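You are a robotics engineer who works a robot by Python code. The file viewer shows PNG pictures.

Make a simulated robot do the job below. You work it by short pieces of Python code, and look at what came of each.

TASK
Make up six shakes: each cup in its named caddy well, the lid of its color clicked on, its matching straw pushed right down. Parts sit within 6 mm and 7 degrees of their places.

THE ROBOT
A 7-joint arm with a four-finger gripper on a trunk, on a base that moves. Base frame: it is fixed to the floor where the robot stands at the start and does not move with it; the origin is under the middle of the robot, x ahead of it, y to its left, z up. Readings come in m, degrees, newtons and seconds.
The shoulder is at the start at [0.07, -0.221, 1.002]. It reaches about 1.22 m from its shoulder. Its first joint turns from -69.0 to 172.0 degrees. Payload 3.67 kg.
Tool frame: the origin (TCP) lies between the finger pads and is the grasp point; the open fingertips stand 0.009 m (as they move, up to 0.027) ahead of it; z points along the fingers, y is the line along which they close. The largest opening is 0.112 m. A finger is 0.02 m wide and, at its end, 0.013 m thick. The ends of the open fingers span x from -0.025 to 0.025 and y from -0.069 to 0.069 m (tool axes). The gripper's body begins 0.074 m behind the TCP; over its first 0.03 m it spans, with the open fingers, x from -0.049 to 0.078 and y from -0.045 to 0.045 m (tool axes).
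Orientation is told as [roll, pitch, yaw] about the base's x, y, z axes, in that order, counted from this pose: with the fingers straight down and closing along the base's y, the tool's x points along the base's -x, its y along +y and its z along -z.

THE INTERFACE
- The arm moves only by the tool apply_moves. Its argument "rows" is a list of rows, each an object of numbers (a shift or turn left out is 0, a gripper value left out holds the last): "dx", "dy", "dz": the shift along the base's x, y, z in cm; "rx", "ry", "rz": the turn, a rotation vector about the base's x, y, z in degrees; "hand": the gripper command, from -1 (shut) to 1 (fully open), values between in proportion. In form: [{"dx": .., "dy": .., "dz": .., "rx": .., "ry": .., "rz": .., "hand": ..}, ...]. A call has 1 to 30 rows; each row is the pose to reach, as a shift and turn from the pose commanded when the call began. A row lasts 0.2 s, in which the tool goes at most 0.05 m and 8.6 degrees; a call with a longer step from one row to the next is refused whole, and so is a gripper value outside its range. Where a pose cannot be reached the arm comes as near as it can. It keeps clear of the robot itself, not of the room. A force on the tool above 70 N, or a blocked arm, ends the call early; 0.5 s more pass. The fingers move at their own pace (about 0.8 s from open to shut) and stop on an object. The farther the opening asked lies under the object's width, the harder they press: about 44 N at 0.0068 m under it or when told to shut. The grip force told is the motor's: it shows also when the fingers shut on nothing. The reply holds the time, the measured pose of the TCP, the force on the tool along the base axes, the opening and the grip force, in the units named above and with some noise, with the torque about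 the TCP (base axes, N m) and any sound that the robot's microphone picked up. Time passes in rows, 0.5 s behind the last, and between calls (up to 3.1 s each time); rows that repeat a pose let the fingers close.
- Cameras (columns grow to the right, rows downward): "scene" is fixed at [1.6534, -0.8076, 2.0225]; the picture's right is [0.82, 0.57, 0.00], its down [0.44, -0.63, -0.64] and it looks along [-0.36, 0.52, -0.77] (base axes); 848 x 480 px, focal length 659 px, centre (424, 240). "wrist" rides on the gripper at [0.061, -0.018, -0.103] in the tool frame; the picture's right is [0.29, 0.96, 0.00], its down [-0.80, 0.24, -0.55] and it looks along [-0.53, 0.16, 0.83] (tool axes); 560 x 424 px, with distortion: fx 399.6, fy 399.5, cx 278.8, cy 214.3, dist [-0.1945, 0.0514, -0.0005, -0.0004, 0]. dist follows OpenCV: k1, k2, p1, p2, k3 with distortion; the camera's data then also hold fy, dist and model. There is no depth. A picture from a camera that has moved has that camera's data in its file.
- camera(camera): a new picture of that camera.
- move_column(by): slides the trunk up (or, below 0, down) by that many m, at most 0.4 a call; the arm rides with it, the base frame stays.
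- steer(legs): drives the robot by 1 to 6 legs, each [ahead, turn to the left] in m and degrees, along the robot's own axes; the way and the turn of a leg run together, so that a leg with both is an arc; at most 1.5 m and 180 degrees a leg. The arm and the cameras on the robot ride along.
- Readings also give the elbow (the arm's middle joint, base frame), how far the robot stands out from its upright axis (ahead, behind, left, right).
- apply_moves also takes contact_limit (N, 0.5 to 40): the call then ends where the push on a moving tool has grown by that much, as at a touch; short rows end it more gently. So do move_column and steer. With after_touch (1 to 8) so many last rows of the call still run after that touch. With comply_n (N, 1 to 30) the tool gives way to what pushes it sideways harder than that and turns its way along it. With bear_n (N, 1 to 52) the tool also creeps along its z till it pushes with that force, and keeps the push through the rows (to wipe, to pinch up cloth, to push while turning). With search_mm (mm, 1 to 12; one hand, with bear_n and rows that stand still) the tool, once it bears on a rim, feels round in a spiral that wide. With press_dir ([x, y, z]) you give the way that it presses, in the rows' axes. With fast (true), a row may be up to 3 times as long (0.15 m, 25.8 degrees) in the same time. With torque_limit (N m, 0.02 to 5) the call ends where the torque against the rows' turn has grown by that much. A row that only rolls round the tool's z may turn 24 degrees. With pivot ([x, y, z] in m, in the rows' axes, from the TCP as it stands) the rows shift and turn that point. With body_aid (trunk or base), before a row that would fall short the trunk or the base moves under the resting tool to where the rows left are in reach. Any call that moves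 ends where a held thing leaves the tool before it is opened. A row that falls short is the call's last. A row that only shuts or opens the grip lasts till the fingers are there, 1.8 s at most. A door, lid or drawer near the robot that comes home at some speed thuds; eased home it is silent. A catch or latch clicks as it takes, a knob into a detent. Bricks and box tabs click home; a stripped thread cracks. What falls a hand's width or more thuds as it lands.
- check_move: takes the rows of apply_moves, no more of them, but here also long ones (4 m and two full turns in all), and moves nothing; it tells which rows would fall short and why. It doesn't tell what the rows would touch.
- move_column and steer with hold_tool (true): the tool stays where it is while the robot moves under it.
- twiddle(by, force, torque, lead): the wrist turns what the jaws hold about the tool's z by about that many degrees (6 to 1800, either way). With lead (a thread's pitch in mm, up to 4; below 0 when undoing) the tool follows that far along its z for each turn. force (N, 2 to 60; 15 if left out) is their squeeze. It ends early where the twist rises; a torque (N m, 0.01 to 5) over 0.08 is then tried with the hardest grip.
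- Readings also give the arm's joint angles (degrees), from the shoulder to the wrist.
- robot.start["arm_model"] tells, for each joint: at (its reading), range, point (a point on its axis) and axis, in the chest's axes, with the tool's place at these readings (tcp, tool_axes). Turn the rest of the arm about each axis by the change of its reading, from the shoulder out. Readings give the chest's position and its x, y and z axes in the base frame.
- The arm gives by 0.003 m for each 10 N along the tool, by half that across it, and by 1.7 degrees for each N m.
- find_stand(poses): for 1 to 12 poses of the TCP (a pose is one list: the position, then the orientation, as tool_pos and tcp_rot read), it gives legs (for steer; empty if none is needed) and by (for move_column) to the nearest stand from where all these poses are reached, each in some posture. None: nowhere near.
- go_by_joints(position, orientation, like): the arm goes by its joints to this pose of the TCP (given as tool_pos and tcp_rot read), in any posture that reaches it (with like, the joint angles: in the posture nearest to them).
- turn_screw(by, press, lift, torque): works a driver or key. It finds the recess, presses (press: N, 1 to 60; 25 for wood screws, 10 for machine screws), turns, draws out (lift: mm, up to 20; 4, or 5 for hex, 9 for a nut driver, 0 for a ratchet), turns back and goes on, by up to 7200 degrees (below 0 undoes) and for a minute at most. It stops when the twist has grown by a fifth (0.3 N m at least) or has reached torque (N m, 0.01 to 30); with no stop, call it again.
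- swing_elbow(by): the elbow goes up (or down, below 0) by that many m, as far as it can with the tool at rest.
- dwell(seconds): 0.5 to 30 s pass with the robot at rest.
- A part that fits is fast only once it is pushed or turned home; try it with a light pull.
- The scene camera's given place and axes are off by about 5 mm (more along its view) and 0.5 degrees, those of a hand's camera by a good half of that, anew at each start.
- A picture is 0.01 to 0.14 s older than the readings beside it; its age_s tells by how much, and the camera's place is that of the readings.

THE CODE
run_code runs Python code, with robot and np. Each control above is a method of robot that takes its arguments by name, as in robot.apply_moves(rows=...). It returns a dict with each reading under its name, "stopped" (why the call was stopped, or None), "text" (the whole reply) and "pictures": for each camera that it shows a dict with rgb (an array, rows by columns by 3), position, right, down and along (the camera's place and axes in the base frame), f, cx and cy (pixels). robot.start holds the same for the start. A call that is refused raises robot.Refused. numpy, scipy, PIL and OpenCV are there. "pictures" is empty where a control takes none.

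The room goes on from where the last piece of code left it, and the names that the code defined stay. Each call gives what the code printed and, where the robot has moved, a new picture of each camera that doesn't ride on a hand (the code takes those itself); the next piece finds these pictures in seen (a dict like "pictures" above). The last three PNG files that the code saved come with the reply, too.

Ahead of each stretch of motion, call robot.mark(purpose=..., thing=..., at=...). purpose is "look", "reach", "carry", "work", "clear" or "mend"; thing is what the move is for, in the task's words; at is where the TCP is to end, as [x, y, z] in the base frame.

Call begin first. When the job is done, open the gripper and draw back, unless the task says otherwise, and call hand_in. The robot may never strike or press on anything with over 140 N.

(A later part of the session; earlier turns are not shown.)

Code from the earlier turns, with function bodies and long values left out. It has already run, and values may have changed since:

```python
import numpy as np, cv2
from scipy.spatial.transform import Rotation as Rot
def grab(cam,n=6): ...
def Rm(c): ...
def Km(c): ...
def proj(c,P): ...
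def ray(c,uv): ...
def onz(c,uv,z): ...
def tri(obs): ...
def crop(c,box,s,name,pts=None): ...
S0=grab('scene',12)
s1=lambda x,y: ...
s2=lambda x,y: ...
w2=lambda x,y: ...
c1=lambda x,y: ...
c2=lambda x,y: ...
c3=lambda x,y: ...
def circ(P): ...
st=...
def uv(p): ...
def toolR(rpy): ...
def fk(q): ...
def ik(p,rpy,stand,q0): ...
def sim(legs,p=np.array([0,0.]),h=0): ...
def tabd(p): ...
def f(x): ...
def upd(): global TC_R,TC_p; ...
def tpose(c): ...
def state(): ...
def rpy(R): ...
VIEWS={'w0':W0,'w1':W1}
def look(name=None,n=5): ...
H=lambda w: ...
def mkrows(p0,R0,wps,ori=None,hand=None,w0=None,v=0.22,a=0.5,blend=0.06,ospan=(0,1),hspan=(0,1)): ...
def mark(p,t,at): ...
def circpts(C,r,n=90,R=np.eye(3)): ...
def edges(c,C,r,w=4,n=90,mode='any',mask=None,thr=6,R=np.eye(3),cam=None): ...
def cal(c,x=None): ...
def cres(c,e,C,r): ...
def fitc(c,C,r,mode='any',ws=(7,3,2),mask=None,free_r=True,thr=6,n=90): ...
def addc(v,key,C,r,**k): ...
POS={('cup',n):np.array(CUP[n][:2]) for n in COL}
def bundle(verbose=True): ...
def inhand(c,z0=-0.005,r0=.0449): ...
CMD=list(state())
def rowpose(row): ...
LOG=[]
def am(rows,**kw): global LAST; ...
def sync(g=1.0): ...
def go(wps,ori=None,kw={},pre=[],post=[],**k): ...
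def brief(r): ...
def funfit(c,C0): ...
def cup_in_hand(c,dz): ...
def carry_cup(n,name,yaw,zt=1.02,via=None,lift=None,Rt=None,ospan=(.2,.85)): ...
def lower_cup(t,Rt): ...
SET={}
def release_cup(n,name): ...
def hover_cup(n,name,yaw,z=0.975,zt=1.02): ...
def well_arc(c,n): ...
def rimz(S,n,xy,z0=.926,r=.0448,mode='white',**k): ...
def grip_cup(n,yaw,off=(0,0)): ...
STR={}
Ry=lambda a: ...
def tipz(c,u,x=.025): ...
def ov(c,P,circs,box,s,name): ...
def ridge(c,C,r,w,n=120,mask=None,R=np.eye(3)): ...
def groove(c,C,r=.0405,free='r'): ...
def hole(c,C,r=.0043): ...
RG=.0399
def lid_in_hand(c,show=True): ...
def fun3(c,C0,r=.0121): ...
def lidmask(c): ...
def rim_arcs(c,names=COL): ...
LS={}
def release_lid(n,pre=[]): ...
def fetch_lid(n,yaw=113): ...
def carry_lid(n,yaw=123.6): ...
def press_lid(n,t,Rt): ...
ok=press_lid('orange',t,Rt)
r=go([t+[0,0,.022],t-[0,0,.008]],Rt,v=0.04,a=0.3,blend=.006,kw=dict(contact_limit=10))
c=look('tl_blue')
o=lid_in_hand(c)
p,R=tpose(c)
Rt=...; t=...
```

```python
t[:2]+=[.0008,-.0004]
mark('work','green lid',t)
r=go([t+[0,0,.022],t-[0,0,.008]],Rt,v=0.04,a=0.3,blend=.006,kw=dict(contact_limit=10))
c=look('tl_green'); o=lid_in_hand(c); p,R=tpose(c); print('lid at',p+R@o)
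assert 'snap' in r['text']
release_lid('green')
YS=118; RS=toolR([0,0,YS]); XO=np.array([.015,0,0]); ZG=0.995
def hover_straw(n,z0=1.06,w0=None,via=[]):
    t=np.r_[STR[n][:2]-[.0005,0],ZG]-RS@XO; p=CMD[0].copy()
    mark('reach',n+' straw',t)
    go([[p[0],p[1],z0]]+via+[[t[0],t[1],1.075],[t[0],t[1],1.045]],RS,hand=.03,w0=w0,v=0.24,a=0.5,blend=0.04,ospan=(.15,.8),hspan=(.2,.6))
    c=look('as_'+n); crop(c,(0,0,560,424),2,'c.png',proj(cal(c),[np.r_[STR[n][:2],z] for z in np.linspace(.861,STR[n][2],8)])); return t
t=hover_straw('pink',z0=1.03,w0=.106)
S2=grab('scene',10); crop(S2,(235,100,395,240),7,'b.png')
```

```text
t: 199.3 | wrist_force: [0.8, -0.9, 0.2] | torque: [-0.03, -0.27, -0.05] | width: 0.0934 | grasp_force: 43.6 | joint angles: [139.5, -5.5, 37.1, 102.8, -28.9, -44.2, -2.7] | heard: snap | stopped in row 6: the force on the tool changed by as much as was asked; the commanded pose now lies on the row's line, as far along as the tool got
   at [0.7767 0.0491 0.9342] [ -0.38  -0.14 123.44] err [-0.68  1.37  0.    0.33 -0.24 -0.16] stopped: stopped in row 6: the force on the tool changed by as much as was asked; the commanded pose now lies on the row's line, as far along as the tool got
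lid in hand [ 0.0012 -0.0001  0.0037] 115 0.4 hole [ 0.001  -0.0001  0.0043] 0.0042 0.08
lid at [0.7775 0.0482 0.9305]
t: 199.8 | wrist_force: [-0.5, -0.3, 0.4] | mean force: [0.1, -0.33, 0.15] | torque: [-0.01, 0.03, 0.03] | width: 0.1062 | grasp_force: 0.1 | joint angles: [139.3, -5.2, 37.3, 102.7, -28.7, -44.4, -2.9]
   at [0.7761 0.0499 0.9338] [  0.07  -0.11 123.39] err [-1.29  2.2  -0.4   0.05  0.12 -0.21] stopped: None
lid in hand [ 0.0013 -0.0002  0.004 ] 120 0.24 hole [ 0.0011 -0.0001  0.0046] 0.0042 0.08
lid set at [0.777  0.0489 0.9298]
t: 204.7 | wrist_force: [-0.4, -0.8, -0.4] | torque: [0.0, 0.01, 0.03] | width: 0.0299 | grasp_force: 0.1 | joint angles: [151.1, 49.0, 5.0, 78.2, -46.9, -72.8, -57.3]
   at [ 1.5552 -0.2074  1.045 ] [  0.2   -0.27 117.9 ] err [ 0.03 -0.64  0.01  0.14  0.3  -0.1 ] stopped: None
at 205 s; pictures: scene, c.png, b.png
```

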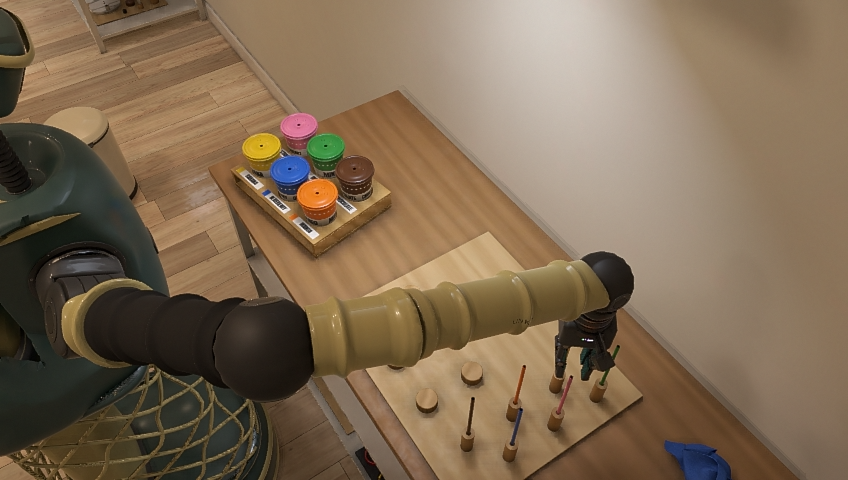

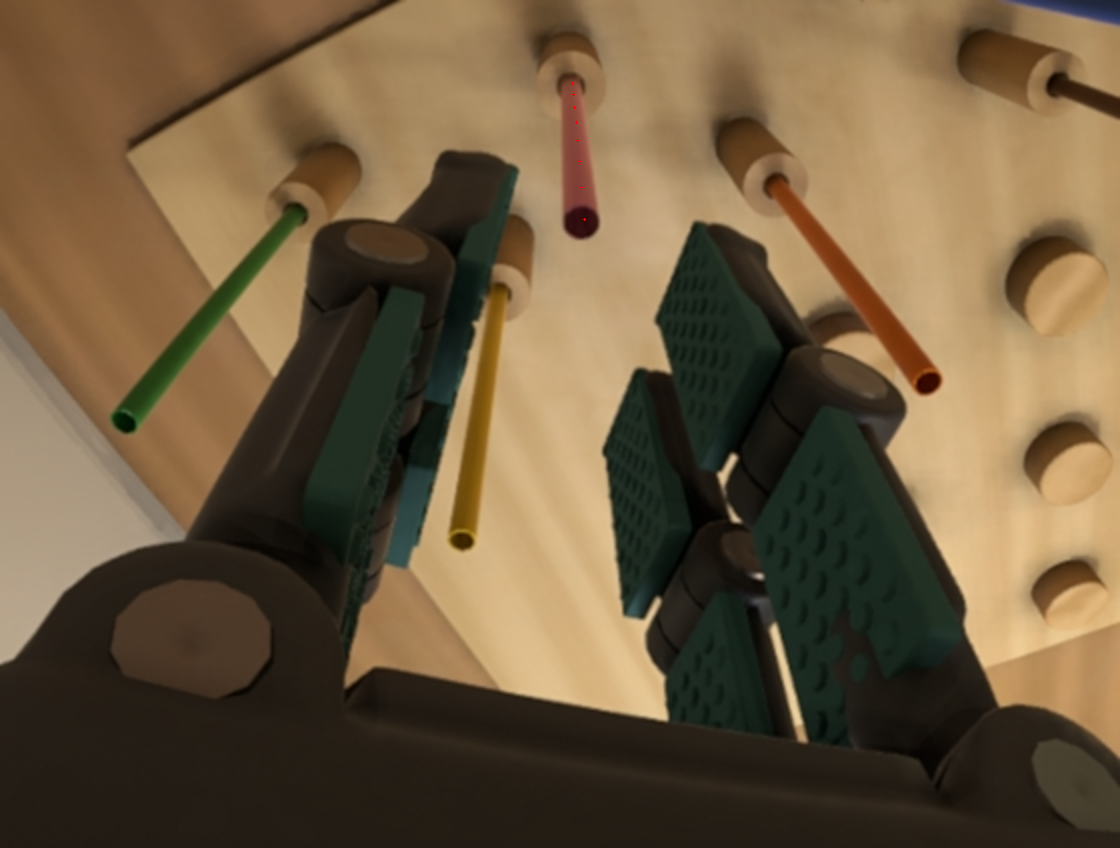

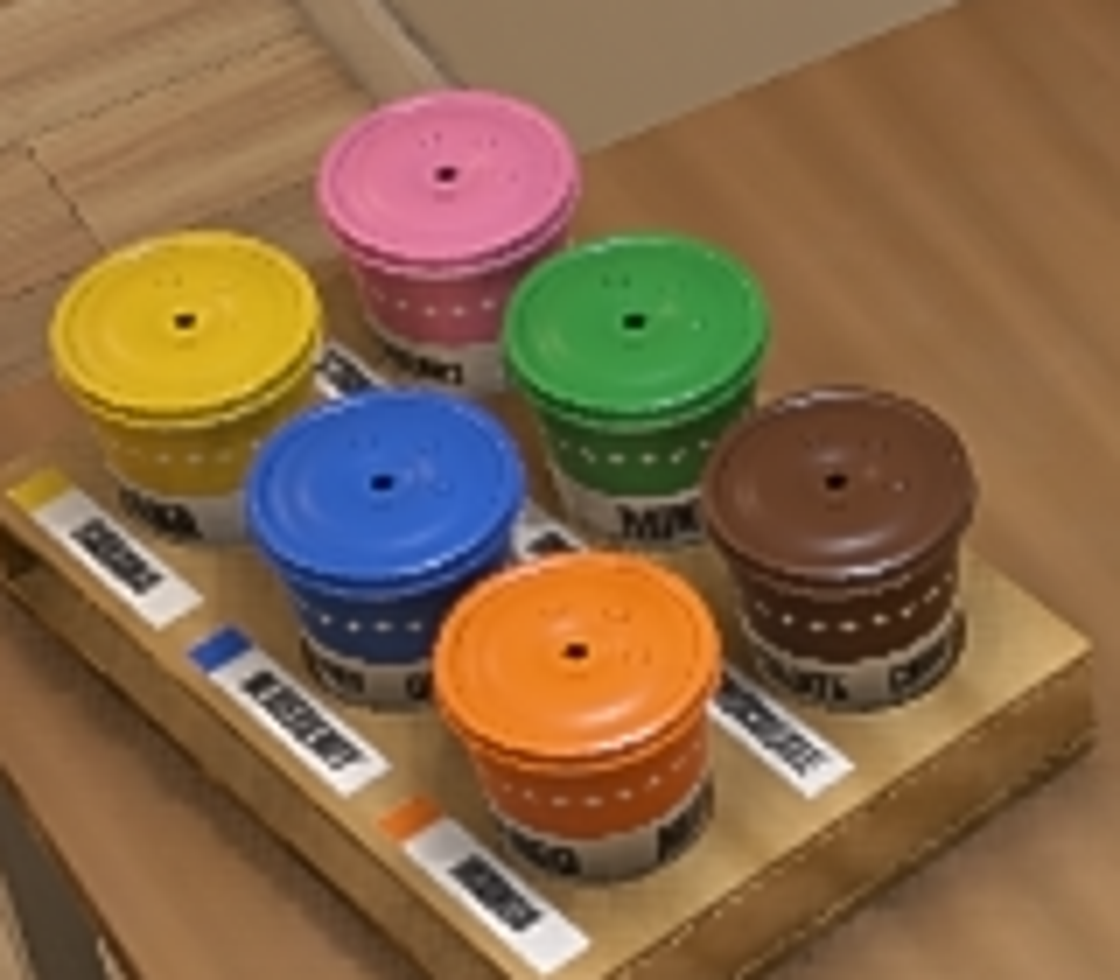

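```python
c=VIEWS['as_pink']
for n,a,b in (('pink',(581,221),(571,84)),('green',(124,421),(295,213)),('yellow',(462,541),(499,291)),('orange',(927,381),(776,186))):
    T,r1=tri([(cal(c),w2(*a)),(cal(S0),c3(*st[n][2]))]); B,r2=tri([(cal(c),w2(*b)),(cal(S0),c3(*st[n][1]))]); print(n,T,r1,B,r2,STR[n], onz(cal(c),w2(*a),1.004)[0],onz(cal(c),w2(*b),.861)[0])
T=onz(cal(c),w2(581,221),1.004)[0]
t=np.r_[T[:2],ZG]-RS@XO; print(t,CMD[0])
r=go([t+[0,0,.025],t],RS,v=0.08,a=0.3,blend=0.02,hand=.02,post=[dict(hand=H(.002))]*3)
c=look('gs_pink'); crop(c,(0,0,560,424),2,'a.png')
```

```text
pink [ 1.5625 -0.2188  1.0019] [array([-0. , -0.1]), array([-0., -0.])] [ 1.5624 -0.2194  0.8613] [array([0.6, 0.7]), array([0.3, 0.2])] [ 1.5627 -0.22    1.0039] [ 1.563  -0.2193  1.004 ] [ 1.5631 -0.2194  0.861 ]
green [ 1.6044 -0.1266  1.0165] [array([0.3, 0.6]), array([0.1, 0.1])] [ 1.6035 -0.1093  0.8484] [array([2.2, 0.3]), array([ 0.9, -0. ])] [ 1.6033 -0.1173  1.0031] [ 1.605  -0.1148  1.004 ] [ 1.6047 -0.1144  0.861 ]
yellow [ 1.5282 -0.1471  1.007 ] [array([ 1.6, -1.4]), array([ 0.4, -0.4])] [ 1.5254 -0.1416  0.8535] [array([-0. , -0.2]), array([-0. , -0.1])] [ 1.5275 -0.1457  1.0031] [ 1.5266 -0.1437  1.004 ] [ 1.5272 -0.1443  0.861 ]
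orange [ 1.4863 -0.2484  1.0055] [array([-0. ,  0.2]), array([0., 0.])] [ 1.4852 -0.2481  0.862 ] [array([-0.1, -0.6]), array([-0.1, -0.2])] [ 1.4861 -0.2479  1.0047] [ 1.4852 -0.2485  1.004 ] [ 1.4843 -0.2479  0.861 ]
[ 1.556 -0.206  0.995] [ 1.5552 -0.2067  1.045 ]
t: 206.8 | wrist_force: [-0.5, 0.1, -0.3] | mean force: [0.08, -0.32, 0.39] | torque: [-0.02, 0.0, 0.0] | width: 0.0069 | grasp_force: 43.1 | joint angles: [148.5, 50.3, 4.8, 79.9, -48.3, -68.5, -56.5]
   at [ 1.5558 -0.206   0.995 ] [ -0.12  -0.37 117.92] err [-0.16  0.01  0.03  0.38  0.06 -0.08] stopped: None
at 207 s; pictures: scene, a.png
```

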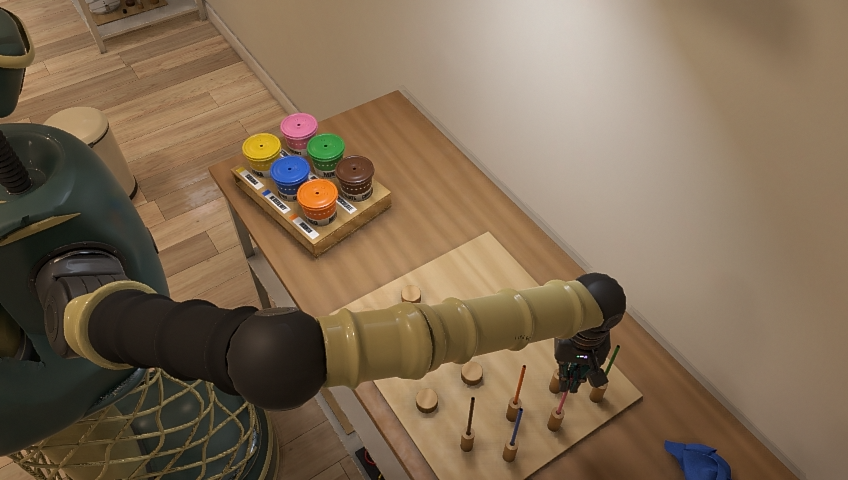

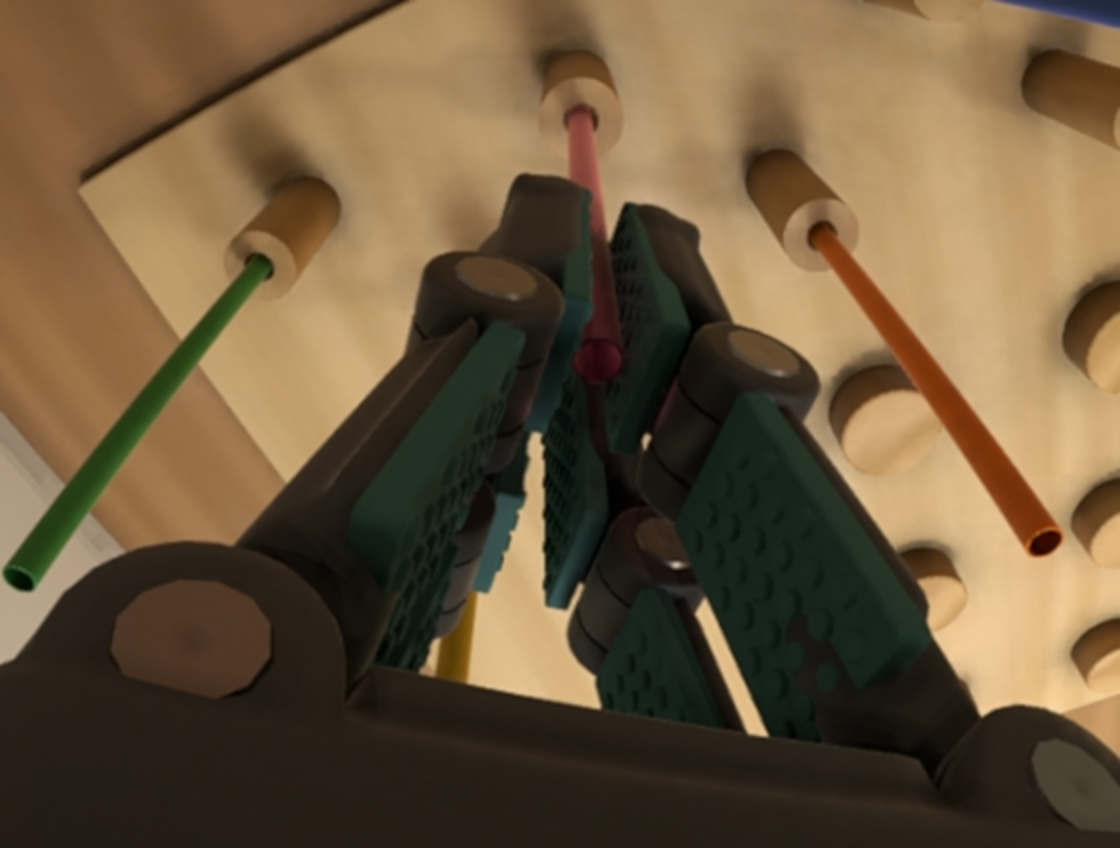

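```python
LS['yellow'][2]=.930
def carry_straw(n,zt=1.165,zh=1.14):
    p=CMD[0].copy(); t=np.r_[LS[n][:2],zh]-RS@XO
    mark('carry',n+' straw',[t[0],t[1],1.0])
    go([[p[0],p[1],zt],[t[0],t[1],zt],t],RS,v=0.24,a=0.45,blend=[0.09,0.025])
    c=look('hs_'+n,8); p,R=tpose(c)
    crop(c,(0,0,560,424),2,'c.png'); crop(c,(240,10,340,110),10,'a.png')
    return t
t=carry_straw('pink')
S=grab('scene',10); VIEWS['s_pink']=S; crop(S,(260,30,340,140),9,'b.png')
```

```text
t: 212.6 | wrist_force: [0.4, 0.3, -0.5] | torque: [-0.02, -0.01, 0.0] | width: 0.0069 | grasp_force: 43.3 | joint angles: [150.6, -11.5, 44.2, 86.3, -13.8, -65.3, -1.5]
   at [0.6608 0.0826 1.1407] [  0.11  -0.06 117.91] err [-2.6   1.3   0.67  0.    0.12 -0.09] stopped: None
at 213 s; pictures: scene, c.png, a.png, b.png
```

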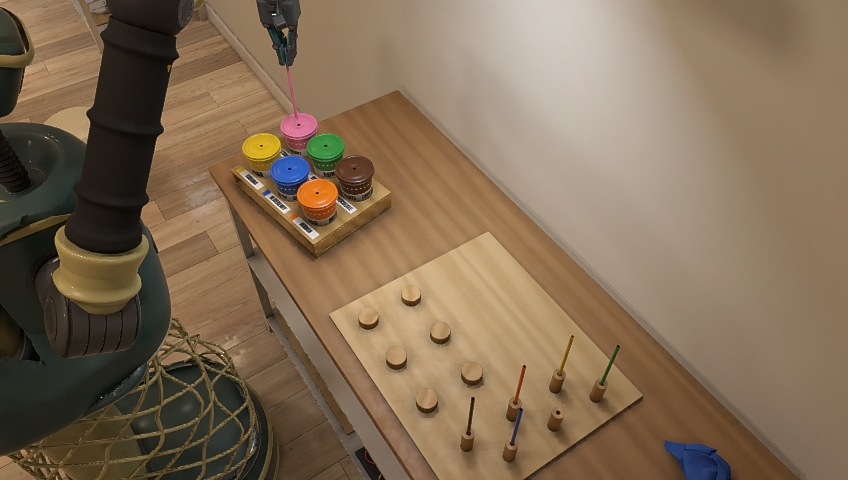

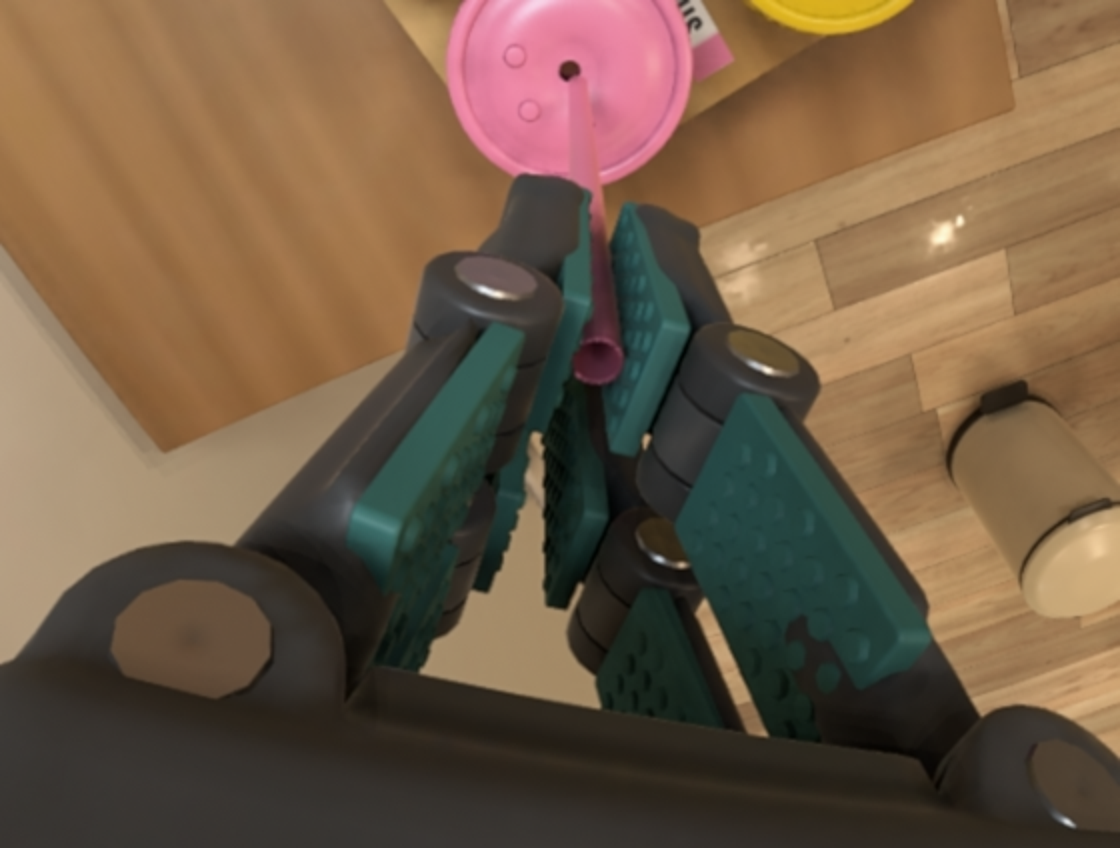

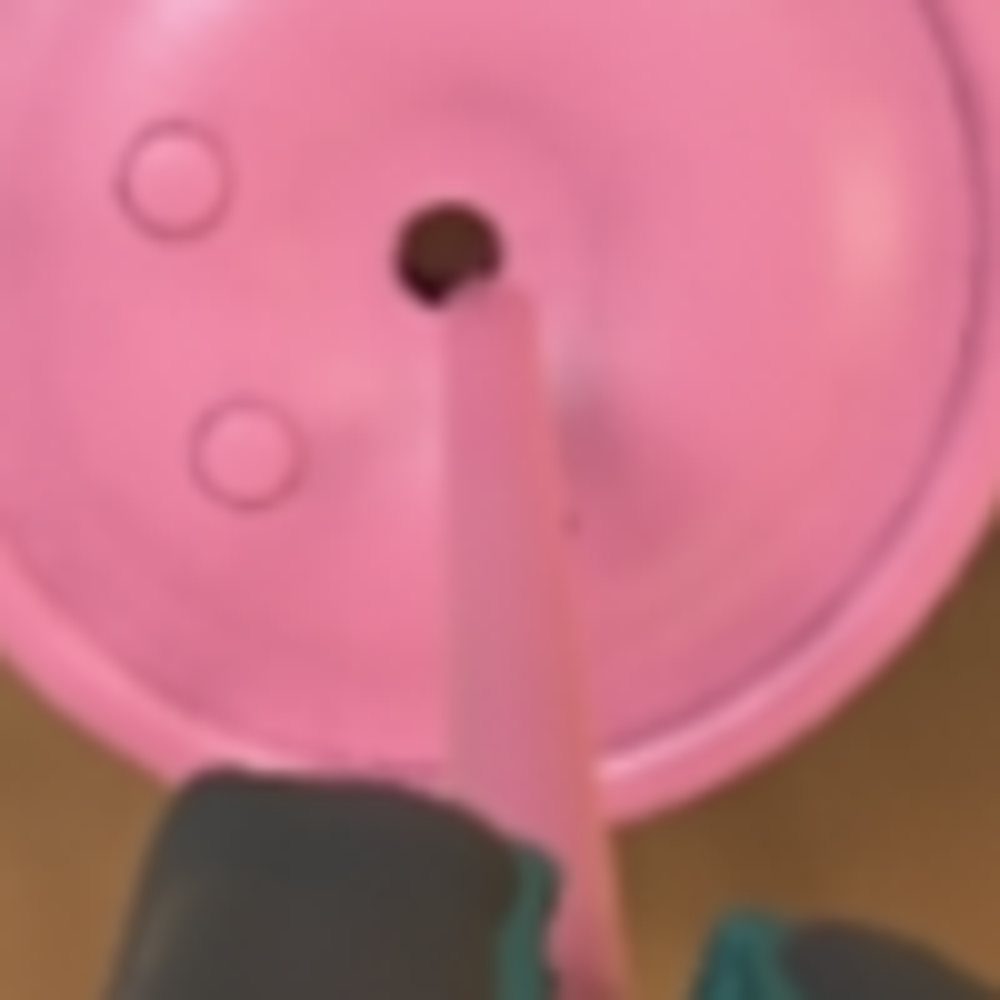

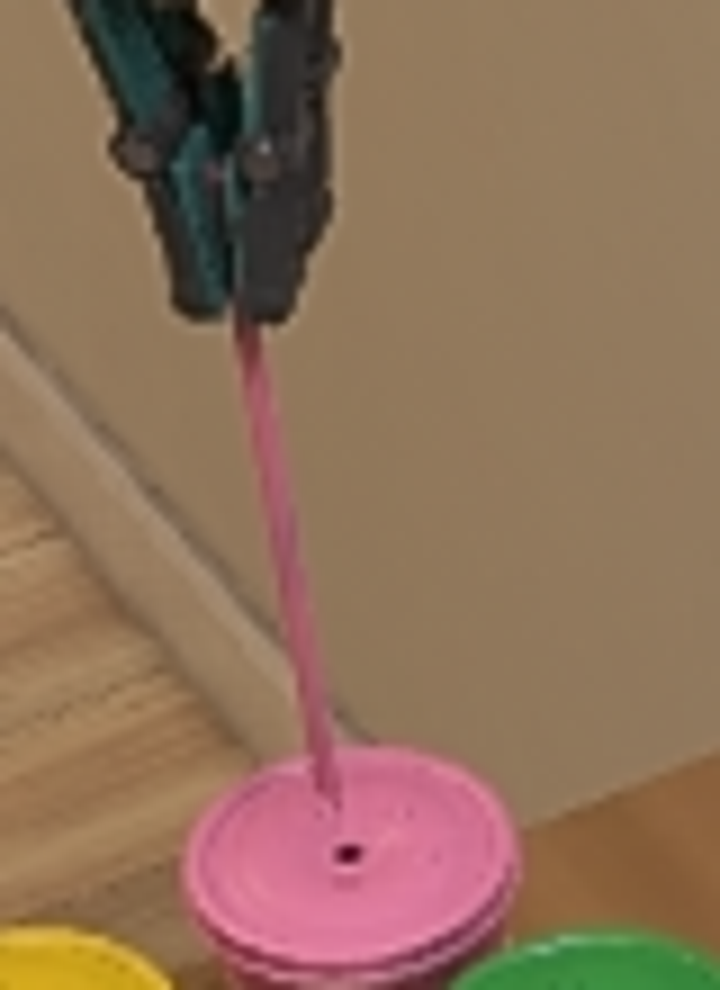

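```python
a10=lambda x,y:np.array([240+x/10-.5,10+y/10-.5])
LT=0.188
def toolray(c,u,z):
    p,R=tpose(c); k=cal(c); d=R.T@ray(k,u)[0]; o=R.T@(k['position']-p); return o+d*(z-o[2])/d[2]
def straw_fix(n,tip,hl,top):
    c=VIEWS['hs_'+n]; p,R=tpose(c); T=toolray(c,tip,LT); U_=toolray(c,top,-.008); Hh=onz(cal(c),hl,.9295)[0]
    ax=R@(T-U_); ax/=np.linalg.norm(ax); Tw=p+R@T
    print('tip tool',T,'top tool',U_,'hole',Hh,'LS',LS[n],'tip',Tw,'need mm',((Hh-Tw)*1000).round(2),'lean deg',np.degrees(ax[:2]).round(2))
    return Hh-Tw,ax
d,ax=straw_fix('pink',a10(486,320),a10(449,254),w2(599,361))
k=cal(S); b9=lambda x,y:np.array([260+x/9-.5,30+y/9-.5])
print(onz(k,b9(347,854),.9295),onz(k,b9(329,800),.952),tri([(k,b9(329,800)),(cal(VIEWS['hs_pink']),a10(486,320))]))
```

```text
tip tool [0.0152 0.0004 0.188 ] top tool [ 0.0121  0.0007 -0.008 ] hole [0.6695 0.0699 0.9295] LS [0.6704 0.068  0.9307] tip [0.6672 0.069  0.9527] need mm [  2.34   0.93 -23.15] lean deg [ 0.39 -0.77]
[[0.6674 0.0687 0.9295]] [[0.6686 0.065  0.952 ]] (array([0.6659, 0.0686, 0.9484]), [array([ 0.4, -0.1]), array([ 1.4, -0.1])])
at 213 s; pictures: none, as the robot has not moved
```

```python
def aim(d,ax,gap,g=(1,1),ga=0.8):
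    dR=Rot.from_rotvec(ga*np.cross(ax,[0,0,-1])).as_matrix(); R1=dR@CMD[1]; v=np.array([.015,0,LT])
    return CMD[0]+np.array([d[0]*g[0],d[1]*g[1],d[2]+gap])+CMD[1]@v-R1@v,R1
t,R1=aim(d,ax,.005,g=(.6,1))
r=go([t],R1,v=0.04,a=0.2)
c=look('hs_pink',8); crop(c,(240,10,340,110),10,'a.png')
S=grab('scene',10); crop(S,(260,30,340,140),9,'b.png')
```

```text
t: 213.6 | wrist_force: [0.8, -0.5, -0.5] | torque: [-0.02, 0.02, 0.0] | width: 0.0069 | grasp_force: 42.6 | joint angles: [150.1, -11.6, 43.8, 87.8, -14.0, -62.9, -1.4]
   at [0.663  0.0795 1.1218] [  0.12  -0.54 117.9 ] err [-2.83 -0.64 -0.24 -0.2   0.05 -0.1 ] stopped: None
at 214 s; pictures: scene, a.png, b.png
```

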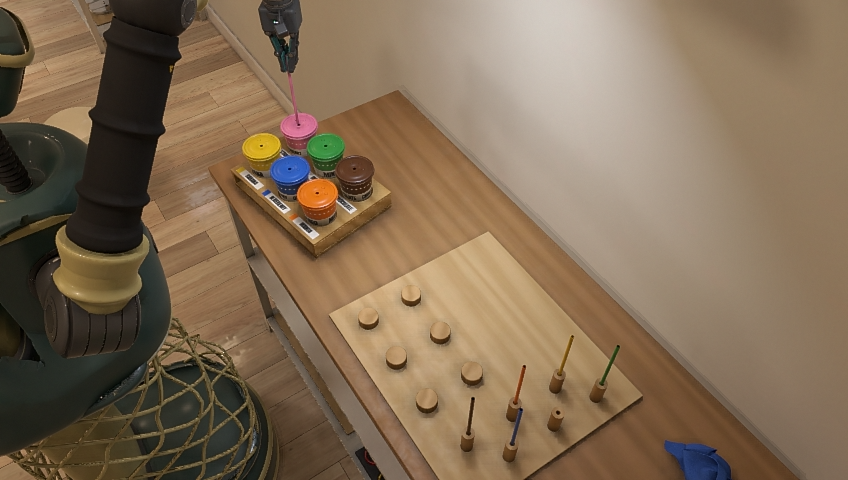

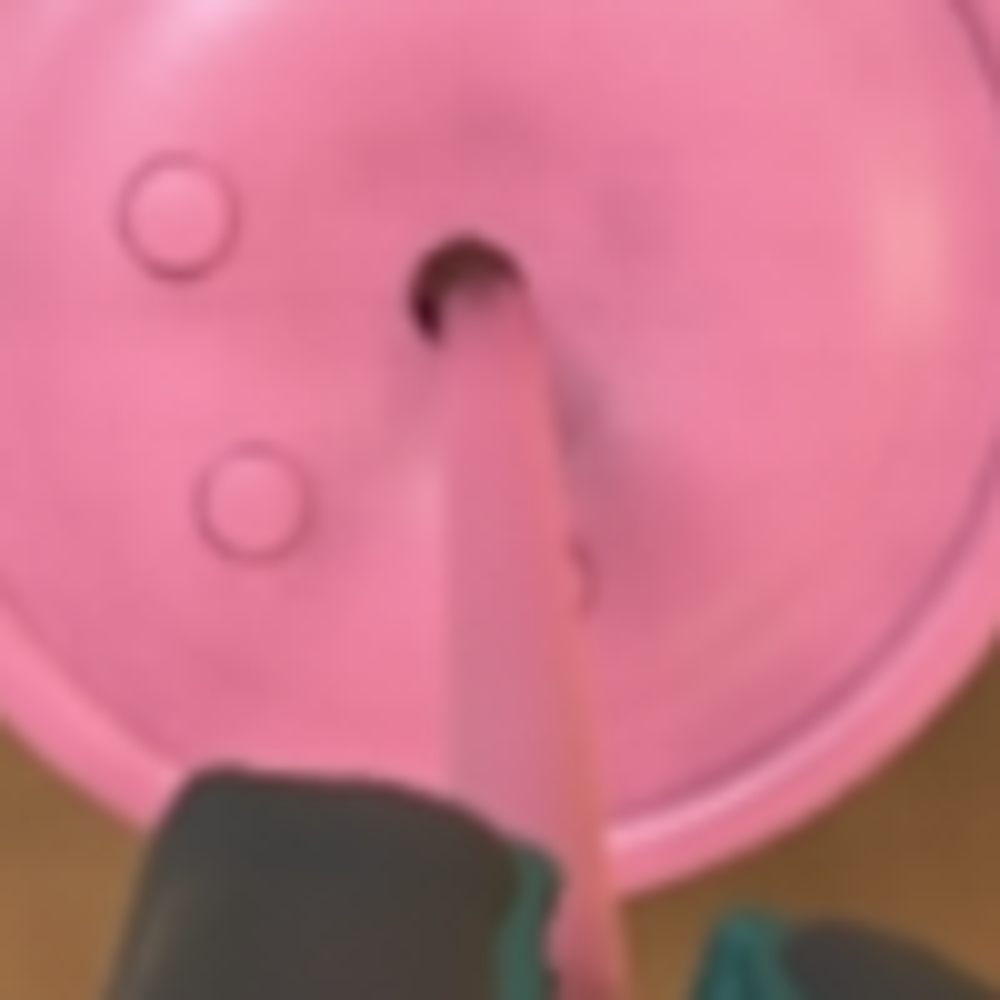

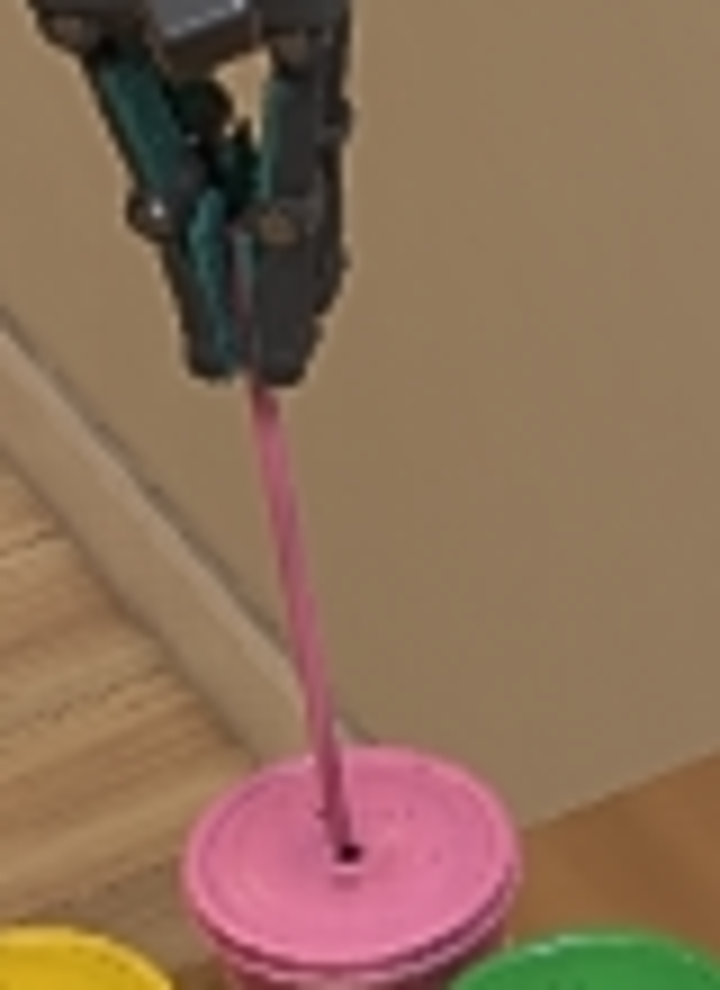

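```python
d,ax=straw_fix('pink',a10(486,320),a10(466,294),w2(599,361))
p=CMD[0].copy(); t=p+[d[0],d[1],0]
mark('work','pink straw',[t[0],t[1],1.0])
r=go([t-[0,0,.002],[t[0],t[1],0.985]],None,v=0.05,a=0.2,blend=.001,kw=dict(contact_limit=10))
c=look('is_pink'); crop(c,(0,0,560,424),2,'a.png')
```

```text
tip tool [0.0152 0.0004 0.188 ] top tool [ 0.0121  0.0007 -0.008 ] hole [0.6703 0.0675 0.9295] LS [0.6704 0.068  0.9307] tip [0.6686 0.0673 0.9336] need mm [ 1.73  0.18 -4.14] lean deg [ 0.15 -0.36]
t: 219.4 | wrist_force: [-1.4, 0.8, 1.6] | torque: [0.04, 0.04, -0.01] | width: 0.0069 | grasp_force: 43.4 | joint angles: [143.1, -12.9, 42.8, 92.9, -20.1, -52.5, 3.0] | stopped in row 15: the force on the tool changed by as much as was asked; the commanded pose now lies on the row's line, as far along as the tool got
   at [0.6656 0.0802 1.0067] [  0.03  -0.56 117.91] err [-1.93 -0.2   0.   -0.13 -0.02 -0.09] stopped: stopped in row 15: the force on the tool changed by as much as was asked; the commanded pose now lies on the row's line, as far along as the tool got
at 219 s; pictures: scene, a.png
```

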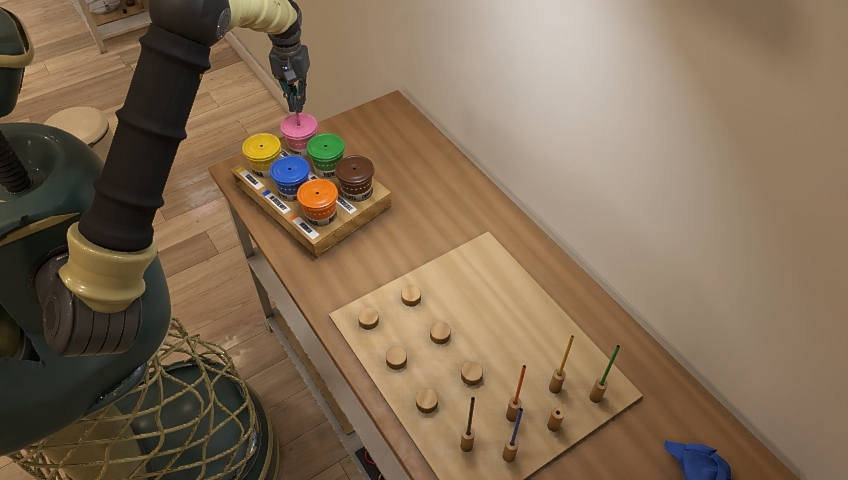

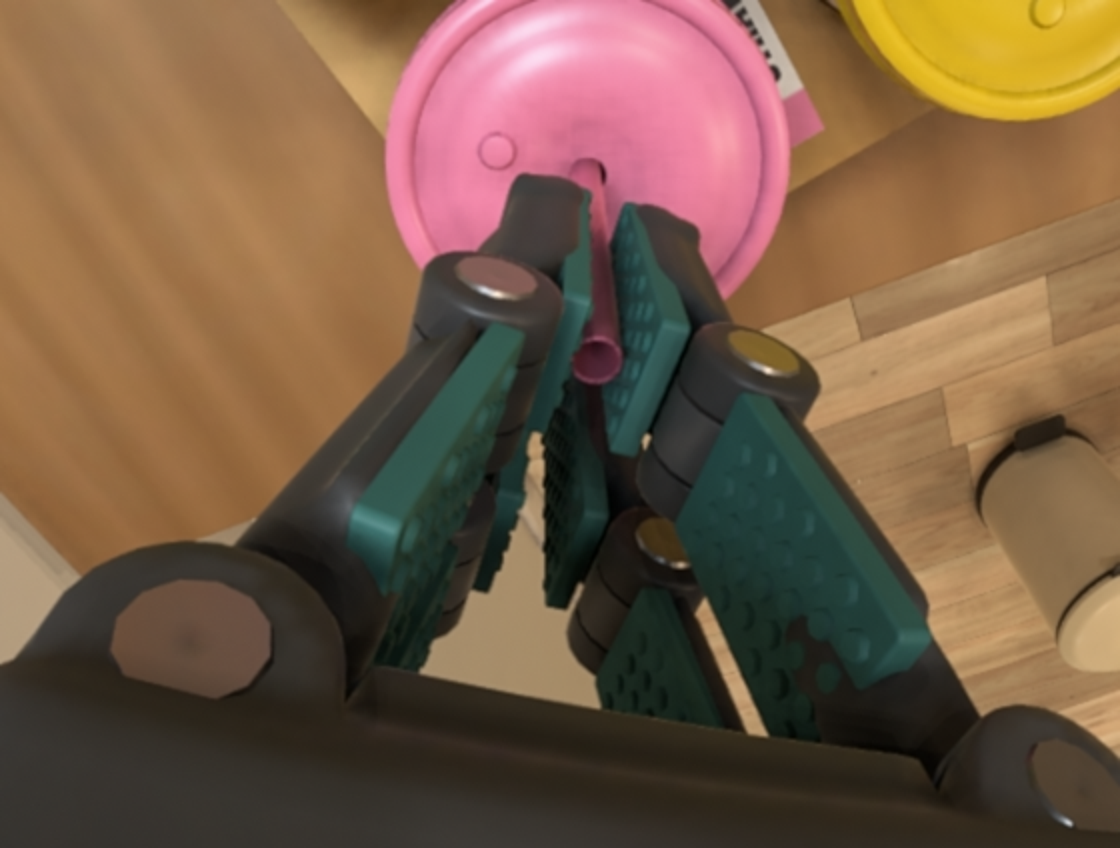

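```python
r=am([dict(dz=-.4),dict(dz=-.8),dict(dz=-.8),dict(dz=-.8)])
c=look(); crop(c,(0,0,560,424),2,'a.png')
print(groove(VIEWS['is_pink'],LS['pink'],RG,free='z')[0]-tpose(VIEWS['is_pink'])[0],groove(c,LS['pink'],RG,free='z')[0]-tpose(c)[0])
```

```text
t: 220.2 | wrist_force: [-2.4, 0.5, 18.1] | mean force: [-1.74, 0.94, 18.29] | torque: [-0.17, -0.07, -0.01] | width: 0.0069 | grasp_force: 42.9 | joint angles: [143.0, -13.0, 42.7, 92.7, -20.0, -52.6, 2.9]
   at [0.6658 0.0802 1.0065] [  0.07  -0.46 117.85] err [-1.77 -0.15  7.81 -0.24 -0.03 -0.15] stopped: None
[ 0.0048 -0.012  -0.0767] [ 0.0047 -0.0122 -0.0766]
at 220 s; pictures: scene, a.png
```

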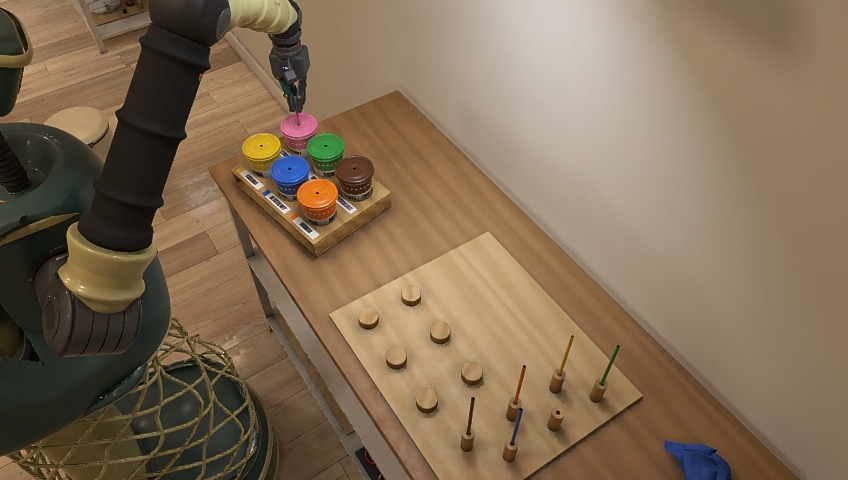

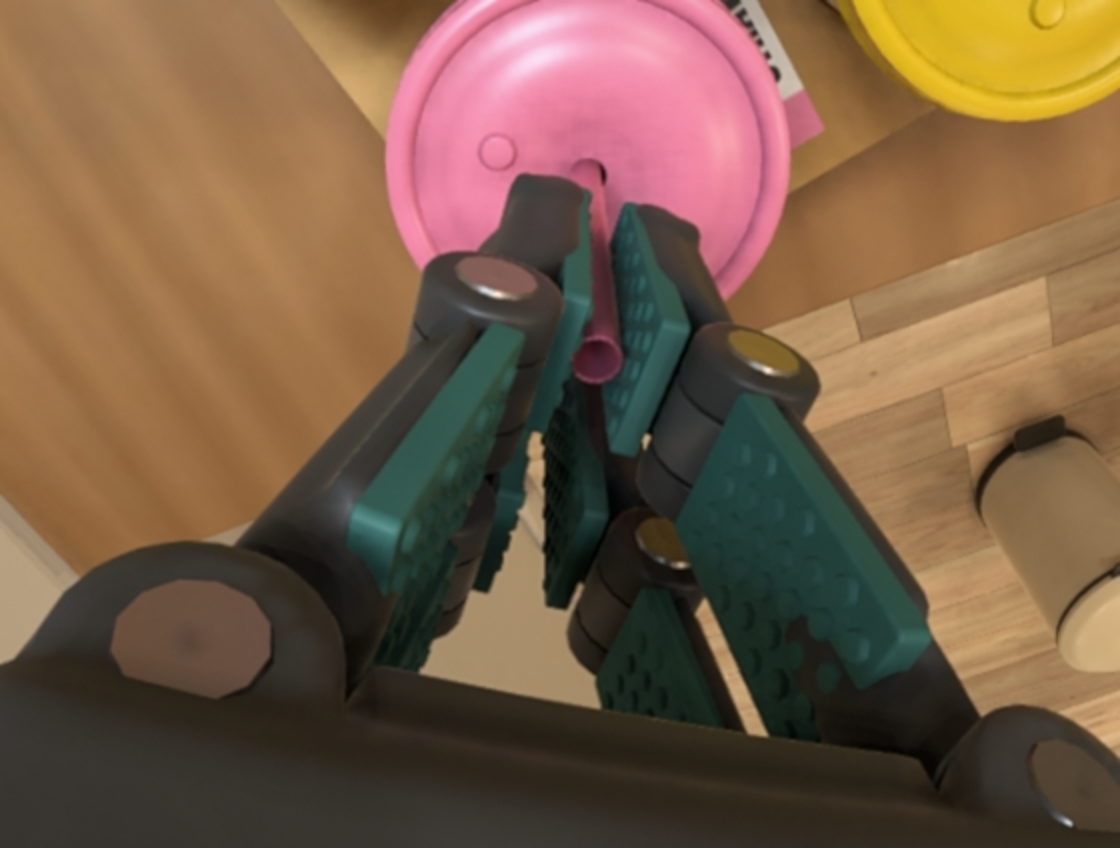

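```python
def release_straw(n,pre=[]):
    mark('clear',n+' straw',[CMD[0][0],CMD[0][1],1.075])
    am(pre+[dict(pre[-1] if pre else {},hand=H(.03))])
    look('ps_'+n)
def top_fit(c,n):
    C,rr,e,sd=fitc(c,np.r_[STR[n][:2],1.003],.0036,mode='any',ws=(5,3,2),thr=3,n=40,free_r=False); print('straw top',C,len(e),round(sd,2),STR[n]); return C,e
release_straw('pink',[dict(dz=.72)])
STR['yellow'][:2]=[1.5270,-.1443]; STR['green'][:2]=[1.6042,-.1156]
t=hover_straw('yellow',z0=1.08)
c=VIEWS['as_yellow']; C,e=top_fit(c,'yellow'); crop(c,(240,40,340,140),8,'a.png',e)
```

```text
t: 221.0 | wrist_force: [0.1, 0.4, 0.3] | torque: [0.0, -0.03, 0.03] | width: 0.0298 | grasp_force: 0.0 | joint angles: [143.3, -12.7, 42.8, 93.2, -20.0, -51.9, 2.9]
   at [0.6661 0.08   1.007 ] [  0.27  -1.01 117.85] err [-1.45 -0.36  1.15  0.14  0.4  -0.14] stopped: None
t: 226.4 | wrist_force: [-0.1, -0.9, 0.6] | torque: [0.01, 0.01, 0.02] | width: 0.0298 | grasp_force: 0.0 | joint angles: [144.1, 43.8, 10.7, 75.4, -43.5, -71.9, -54.2]
   at [ 1.5186 -0.1284  1.0464] [  0.16  -0.42 117.94] err [-0.85  2.65  1.36  0.3   0.33 -0.06] stopped: None
straw top [ 1.5261 -0.144   1.003 ] 26 0.27 [ 1.527  -0.1443  1.0031]
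at 226 s; pictures: scene, c.png, a.png
```

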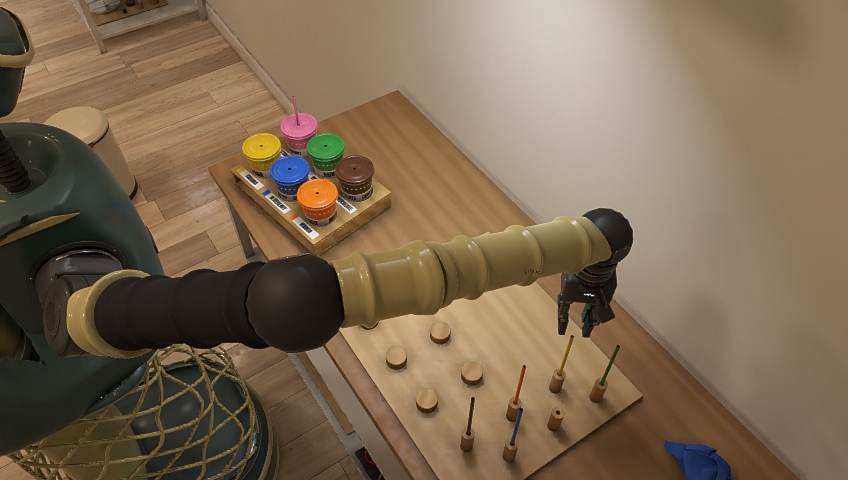

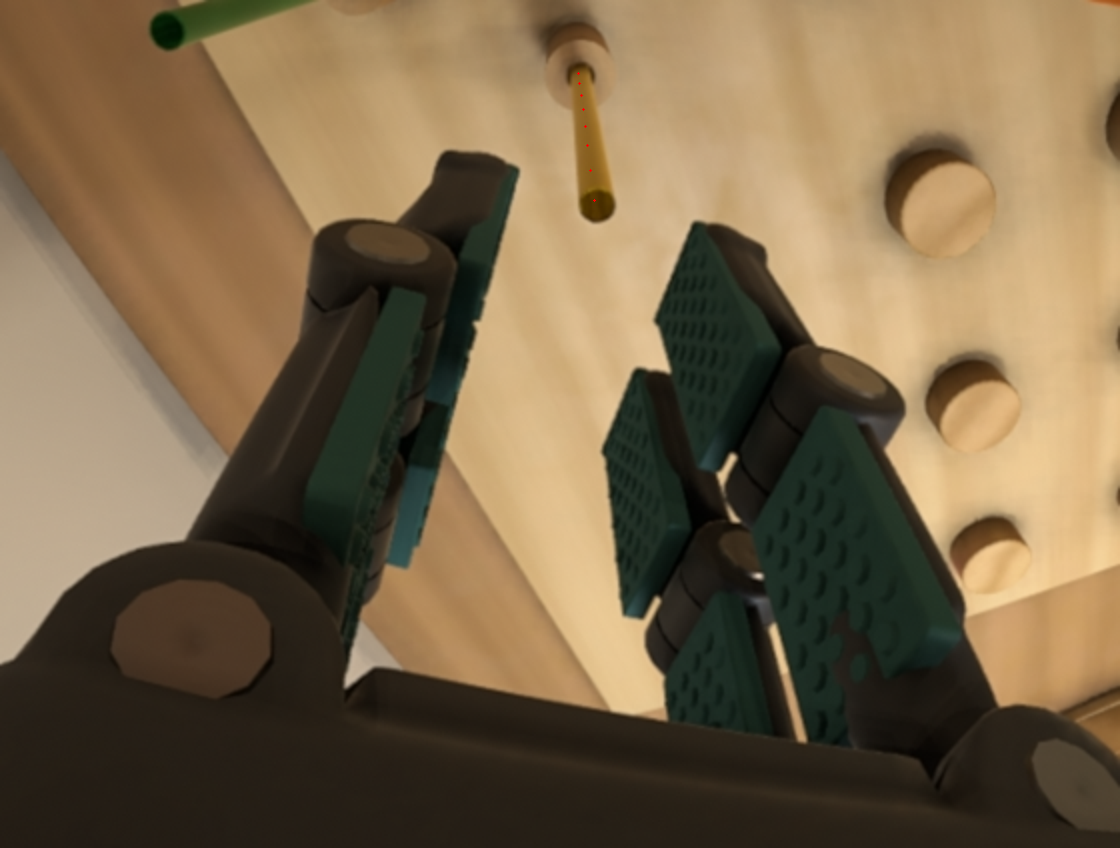

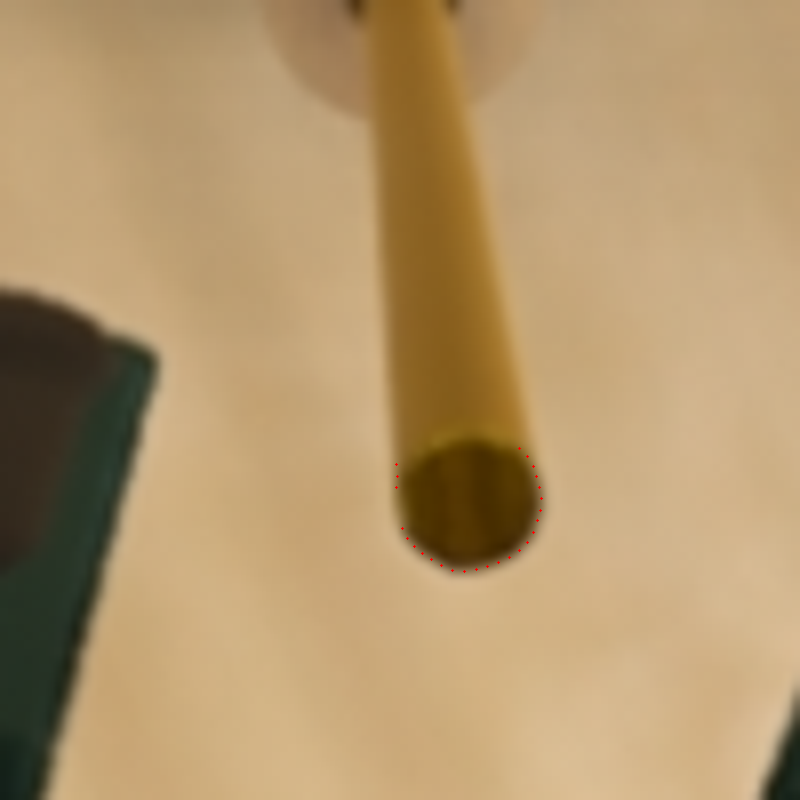

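```python
def grip_straw(n):
    C,e=top_fit(VIEWS['as_'+n],n); assert np.linalg.norm(C[:2]-STR[n][:2])<.005
    t=np.r_[C[:2]-0.7*LOG[-1][1][:2]/1000,ZG]-RS@XO
    r=go([t+[0,0,.025],t],RS,v=0.08,a=0.3,blend=0.02,hand=.02,post=[dict(hand=H(.0035))]*3)
    assert r['grasp_force']>10 and r['width']>.005
    look('gs_'+n)
def carry_straw(n,zt=1.165,zh=1.129):
    p=CMD[0].copy(); t=np.r_[LS[n][:2]+[.001,0],zh]-RS@XO
    mark('carry',n+' straw',[t[0],t[1],1.007])
    go([[p[0],p[1],zt],[t[0],t[1],zt],t],RS,v=0.24,a=0.45,blend=[0.09,0.03])
    c=look('hs_'+n,10)
    crop(c,(0,0,560,424),2,'c.png'); crop(c,(240,10,340,110),10,'a.png')
    S=grab('scene',10); VIEWS['s_'+n]=S; u=proj(cal(S),LS[n])[0].round().astype(int); crop(S,(u[0]-35,u[1]-85,u[0]+35,u[1]+20),9,'b.png')
grip_straw('yellow'); carry_straw('yellow')
```

```text
straw top [ 1.5261 -0.144   1.003 ] 26 0.27 [ 1.527  -0.1443  1.0031]
t: 228.7 | wrist_force: [-0.3, 0.7, 0.4] | mean force: [0.42, 0.54, 0.13] | torque: [0.07, -0.07, 0.04] | width: 0.0069 | grasp_force: 42.0 | joint angles: [141.9, 44.4, 9.5, 77.6, -44.3, -67.5, -53.5]
   at [ 1.5177 -0.1324  0.9944] [  0.1    0.06 117.98] err [-1.97  0.29 -0.55 -0.1   0.07 -0.02] stopped: None
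t: 234.1 | wrist_force: [0.6, -0.1, 0.3] | torque: [0.0, 0.02, -0.01] | width: 0.0069 | grasp_force: 42.2 | joint angles: [157.3, -6.5, 50.5, 102.4, -15.5, -58.8, 6.3]
   at [ 0.6397 -0.0302  1.1289] [  0.15  -0.04 117.89] err [-1.61 -0.03 -0.13 -0.03  0.15 -0.11] stopped: None
at 234 s; pictures: scene, c.png, a.png, b.png
```

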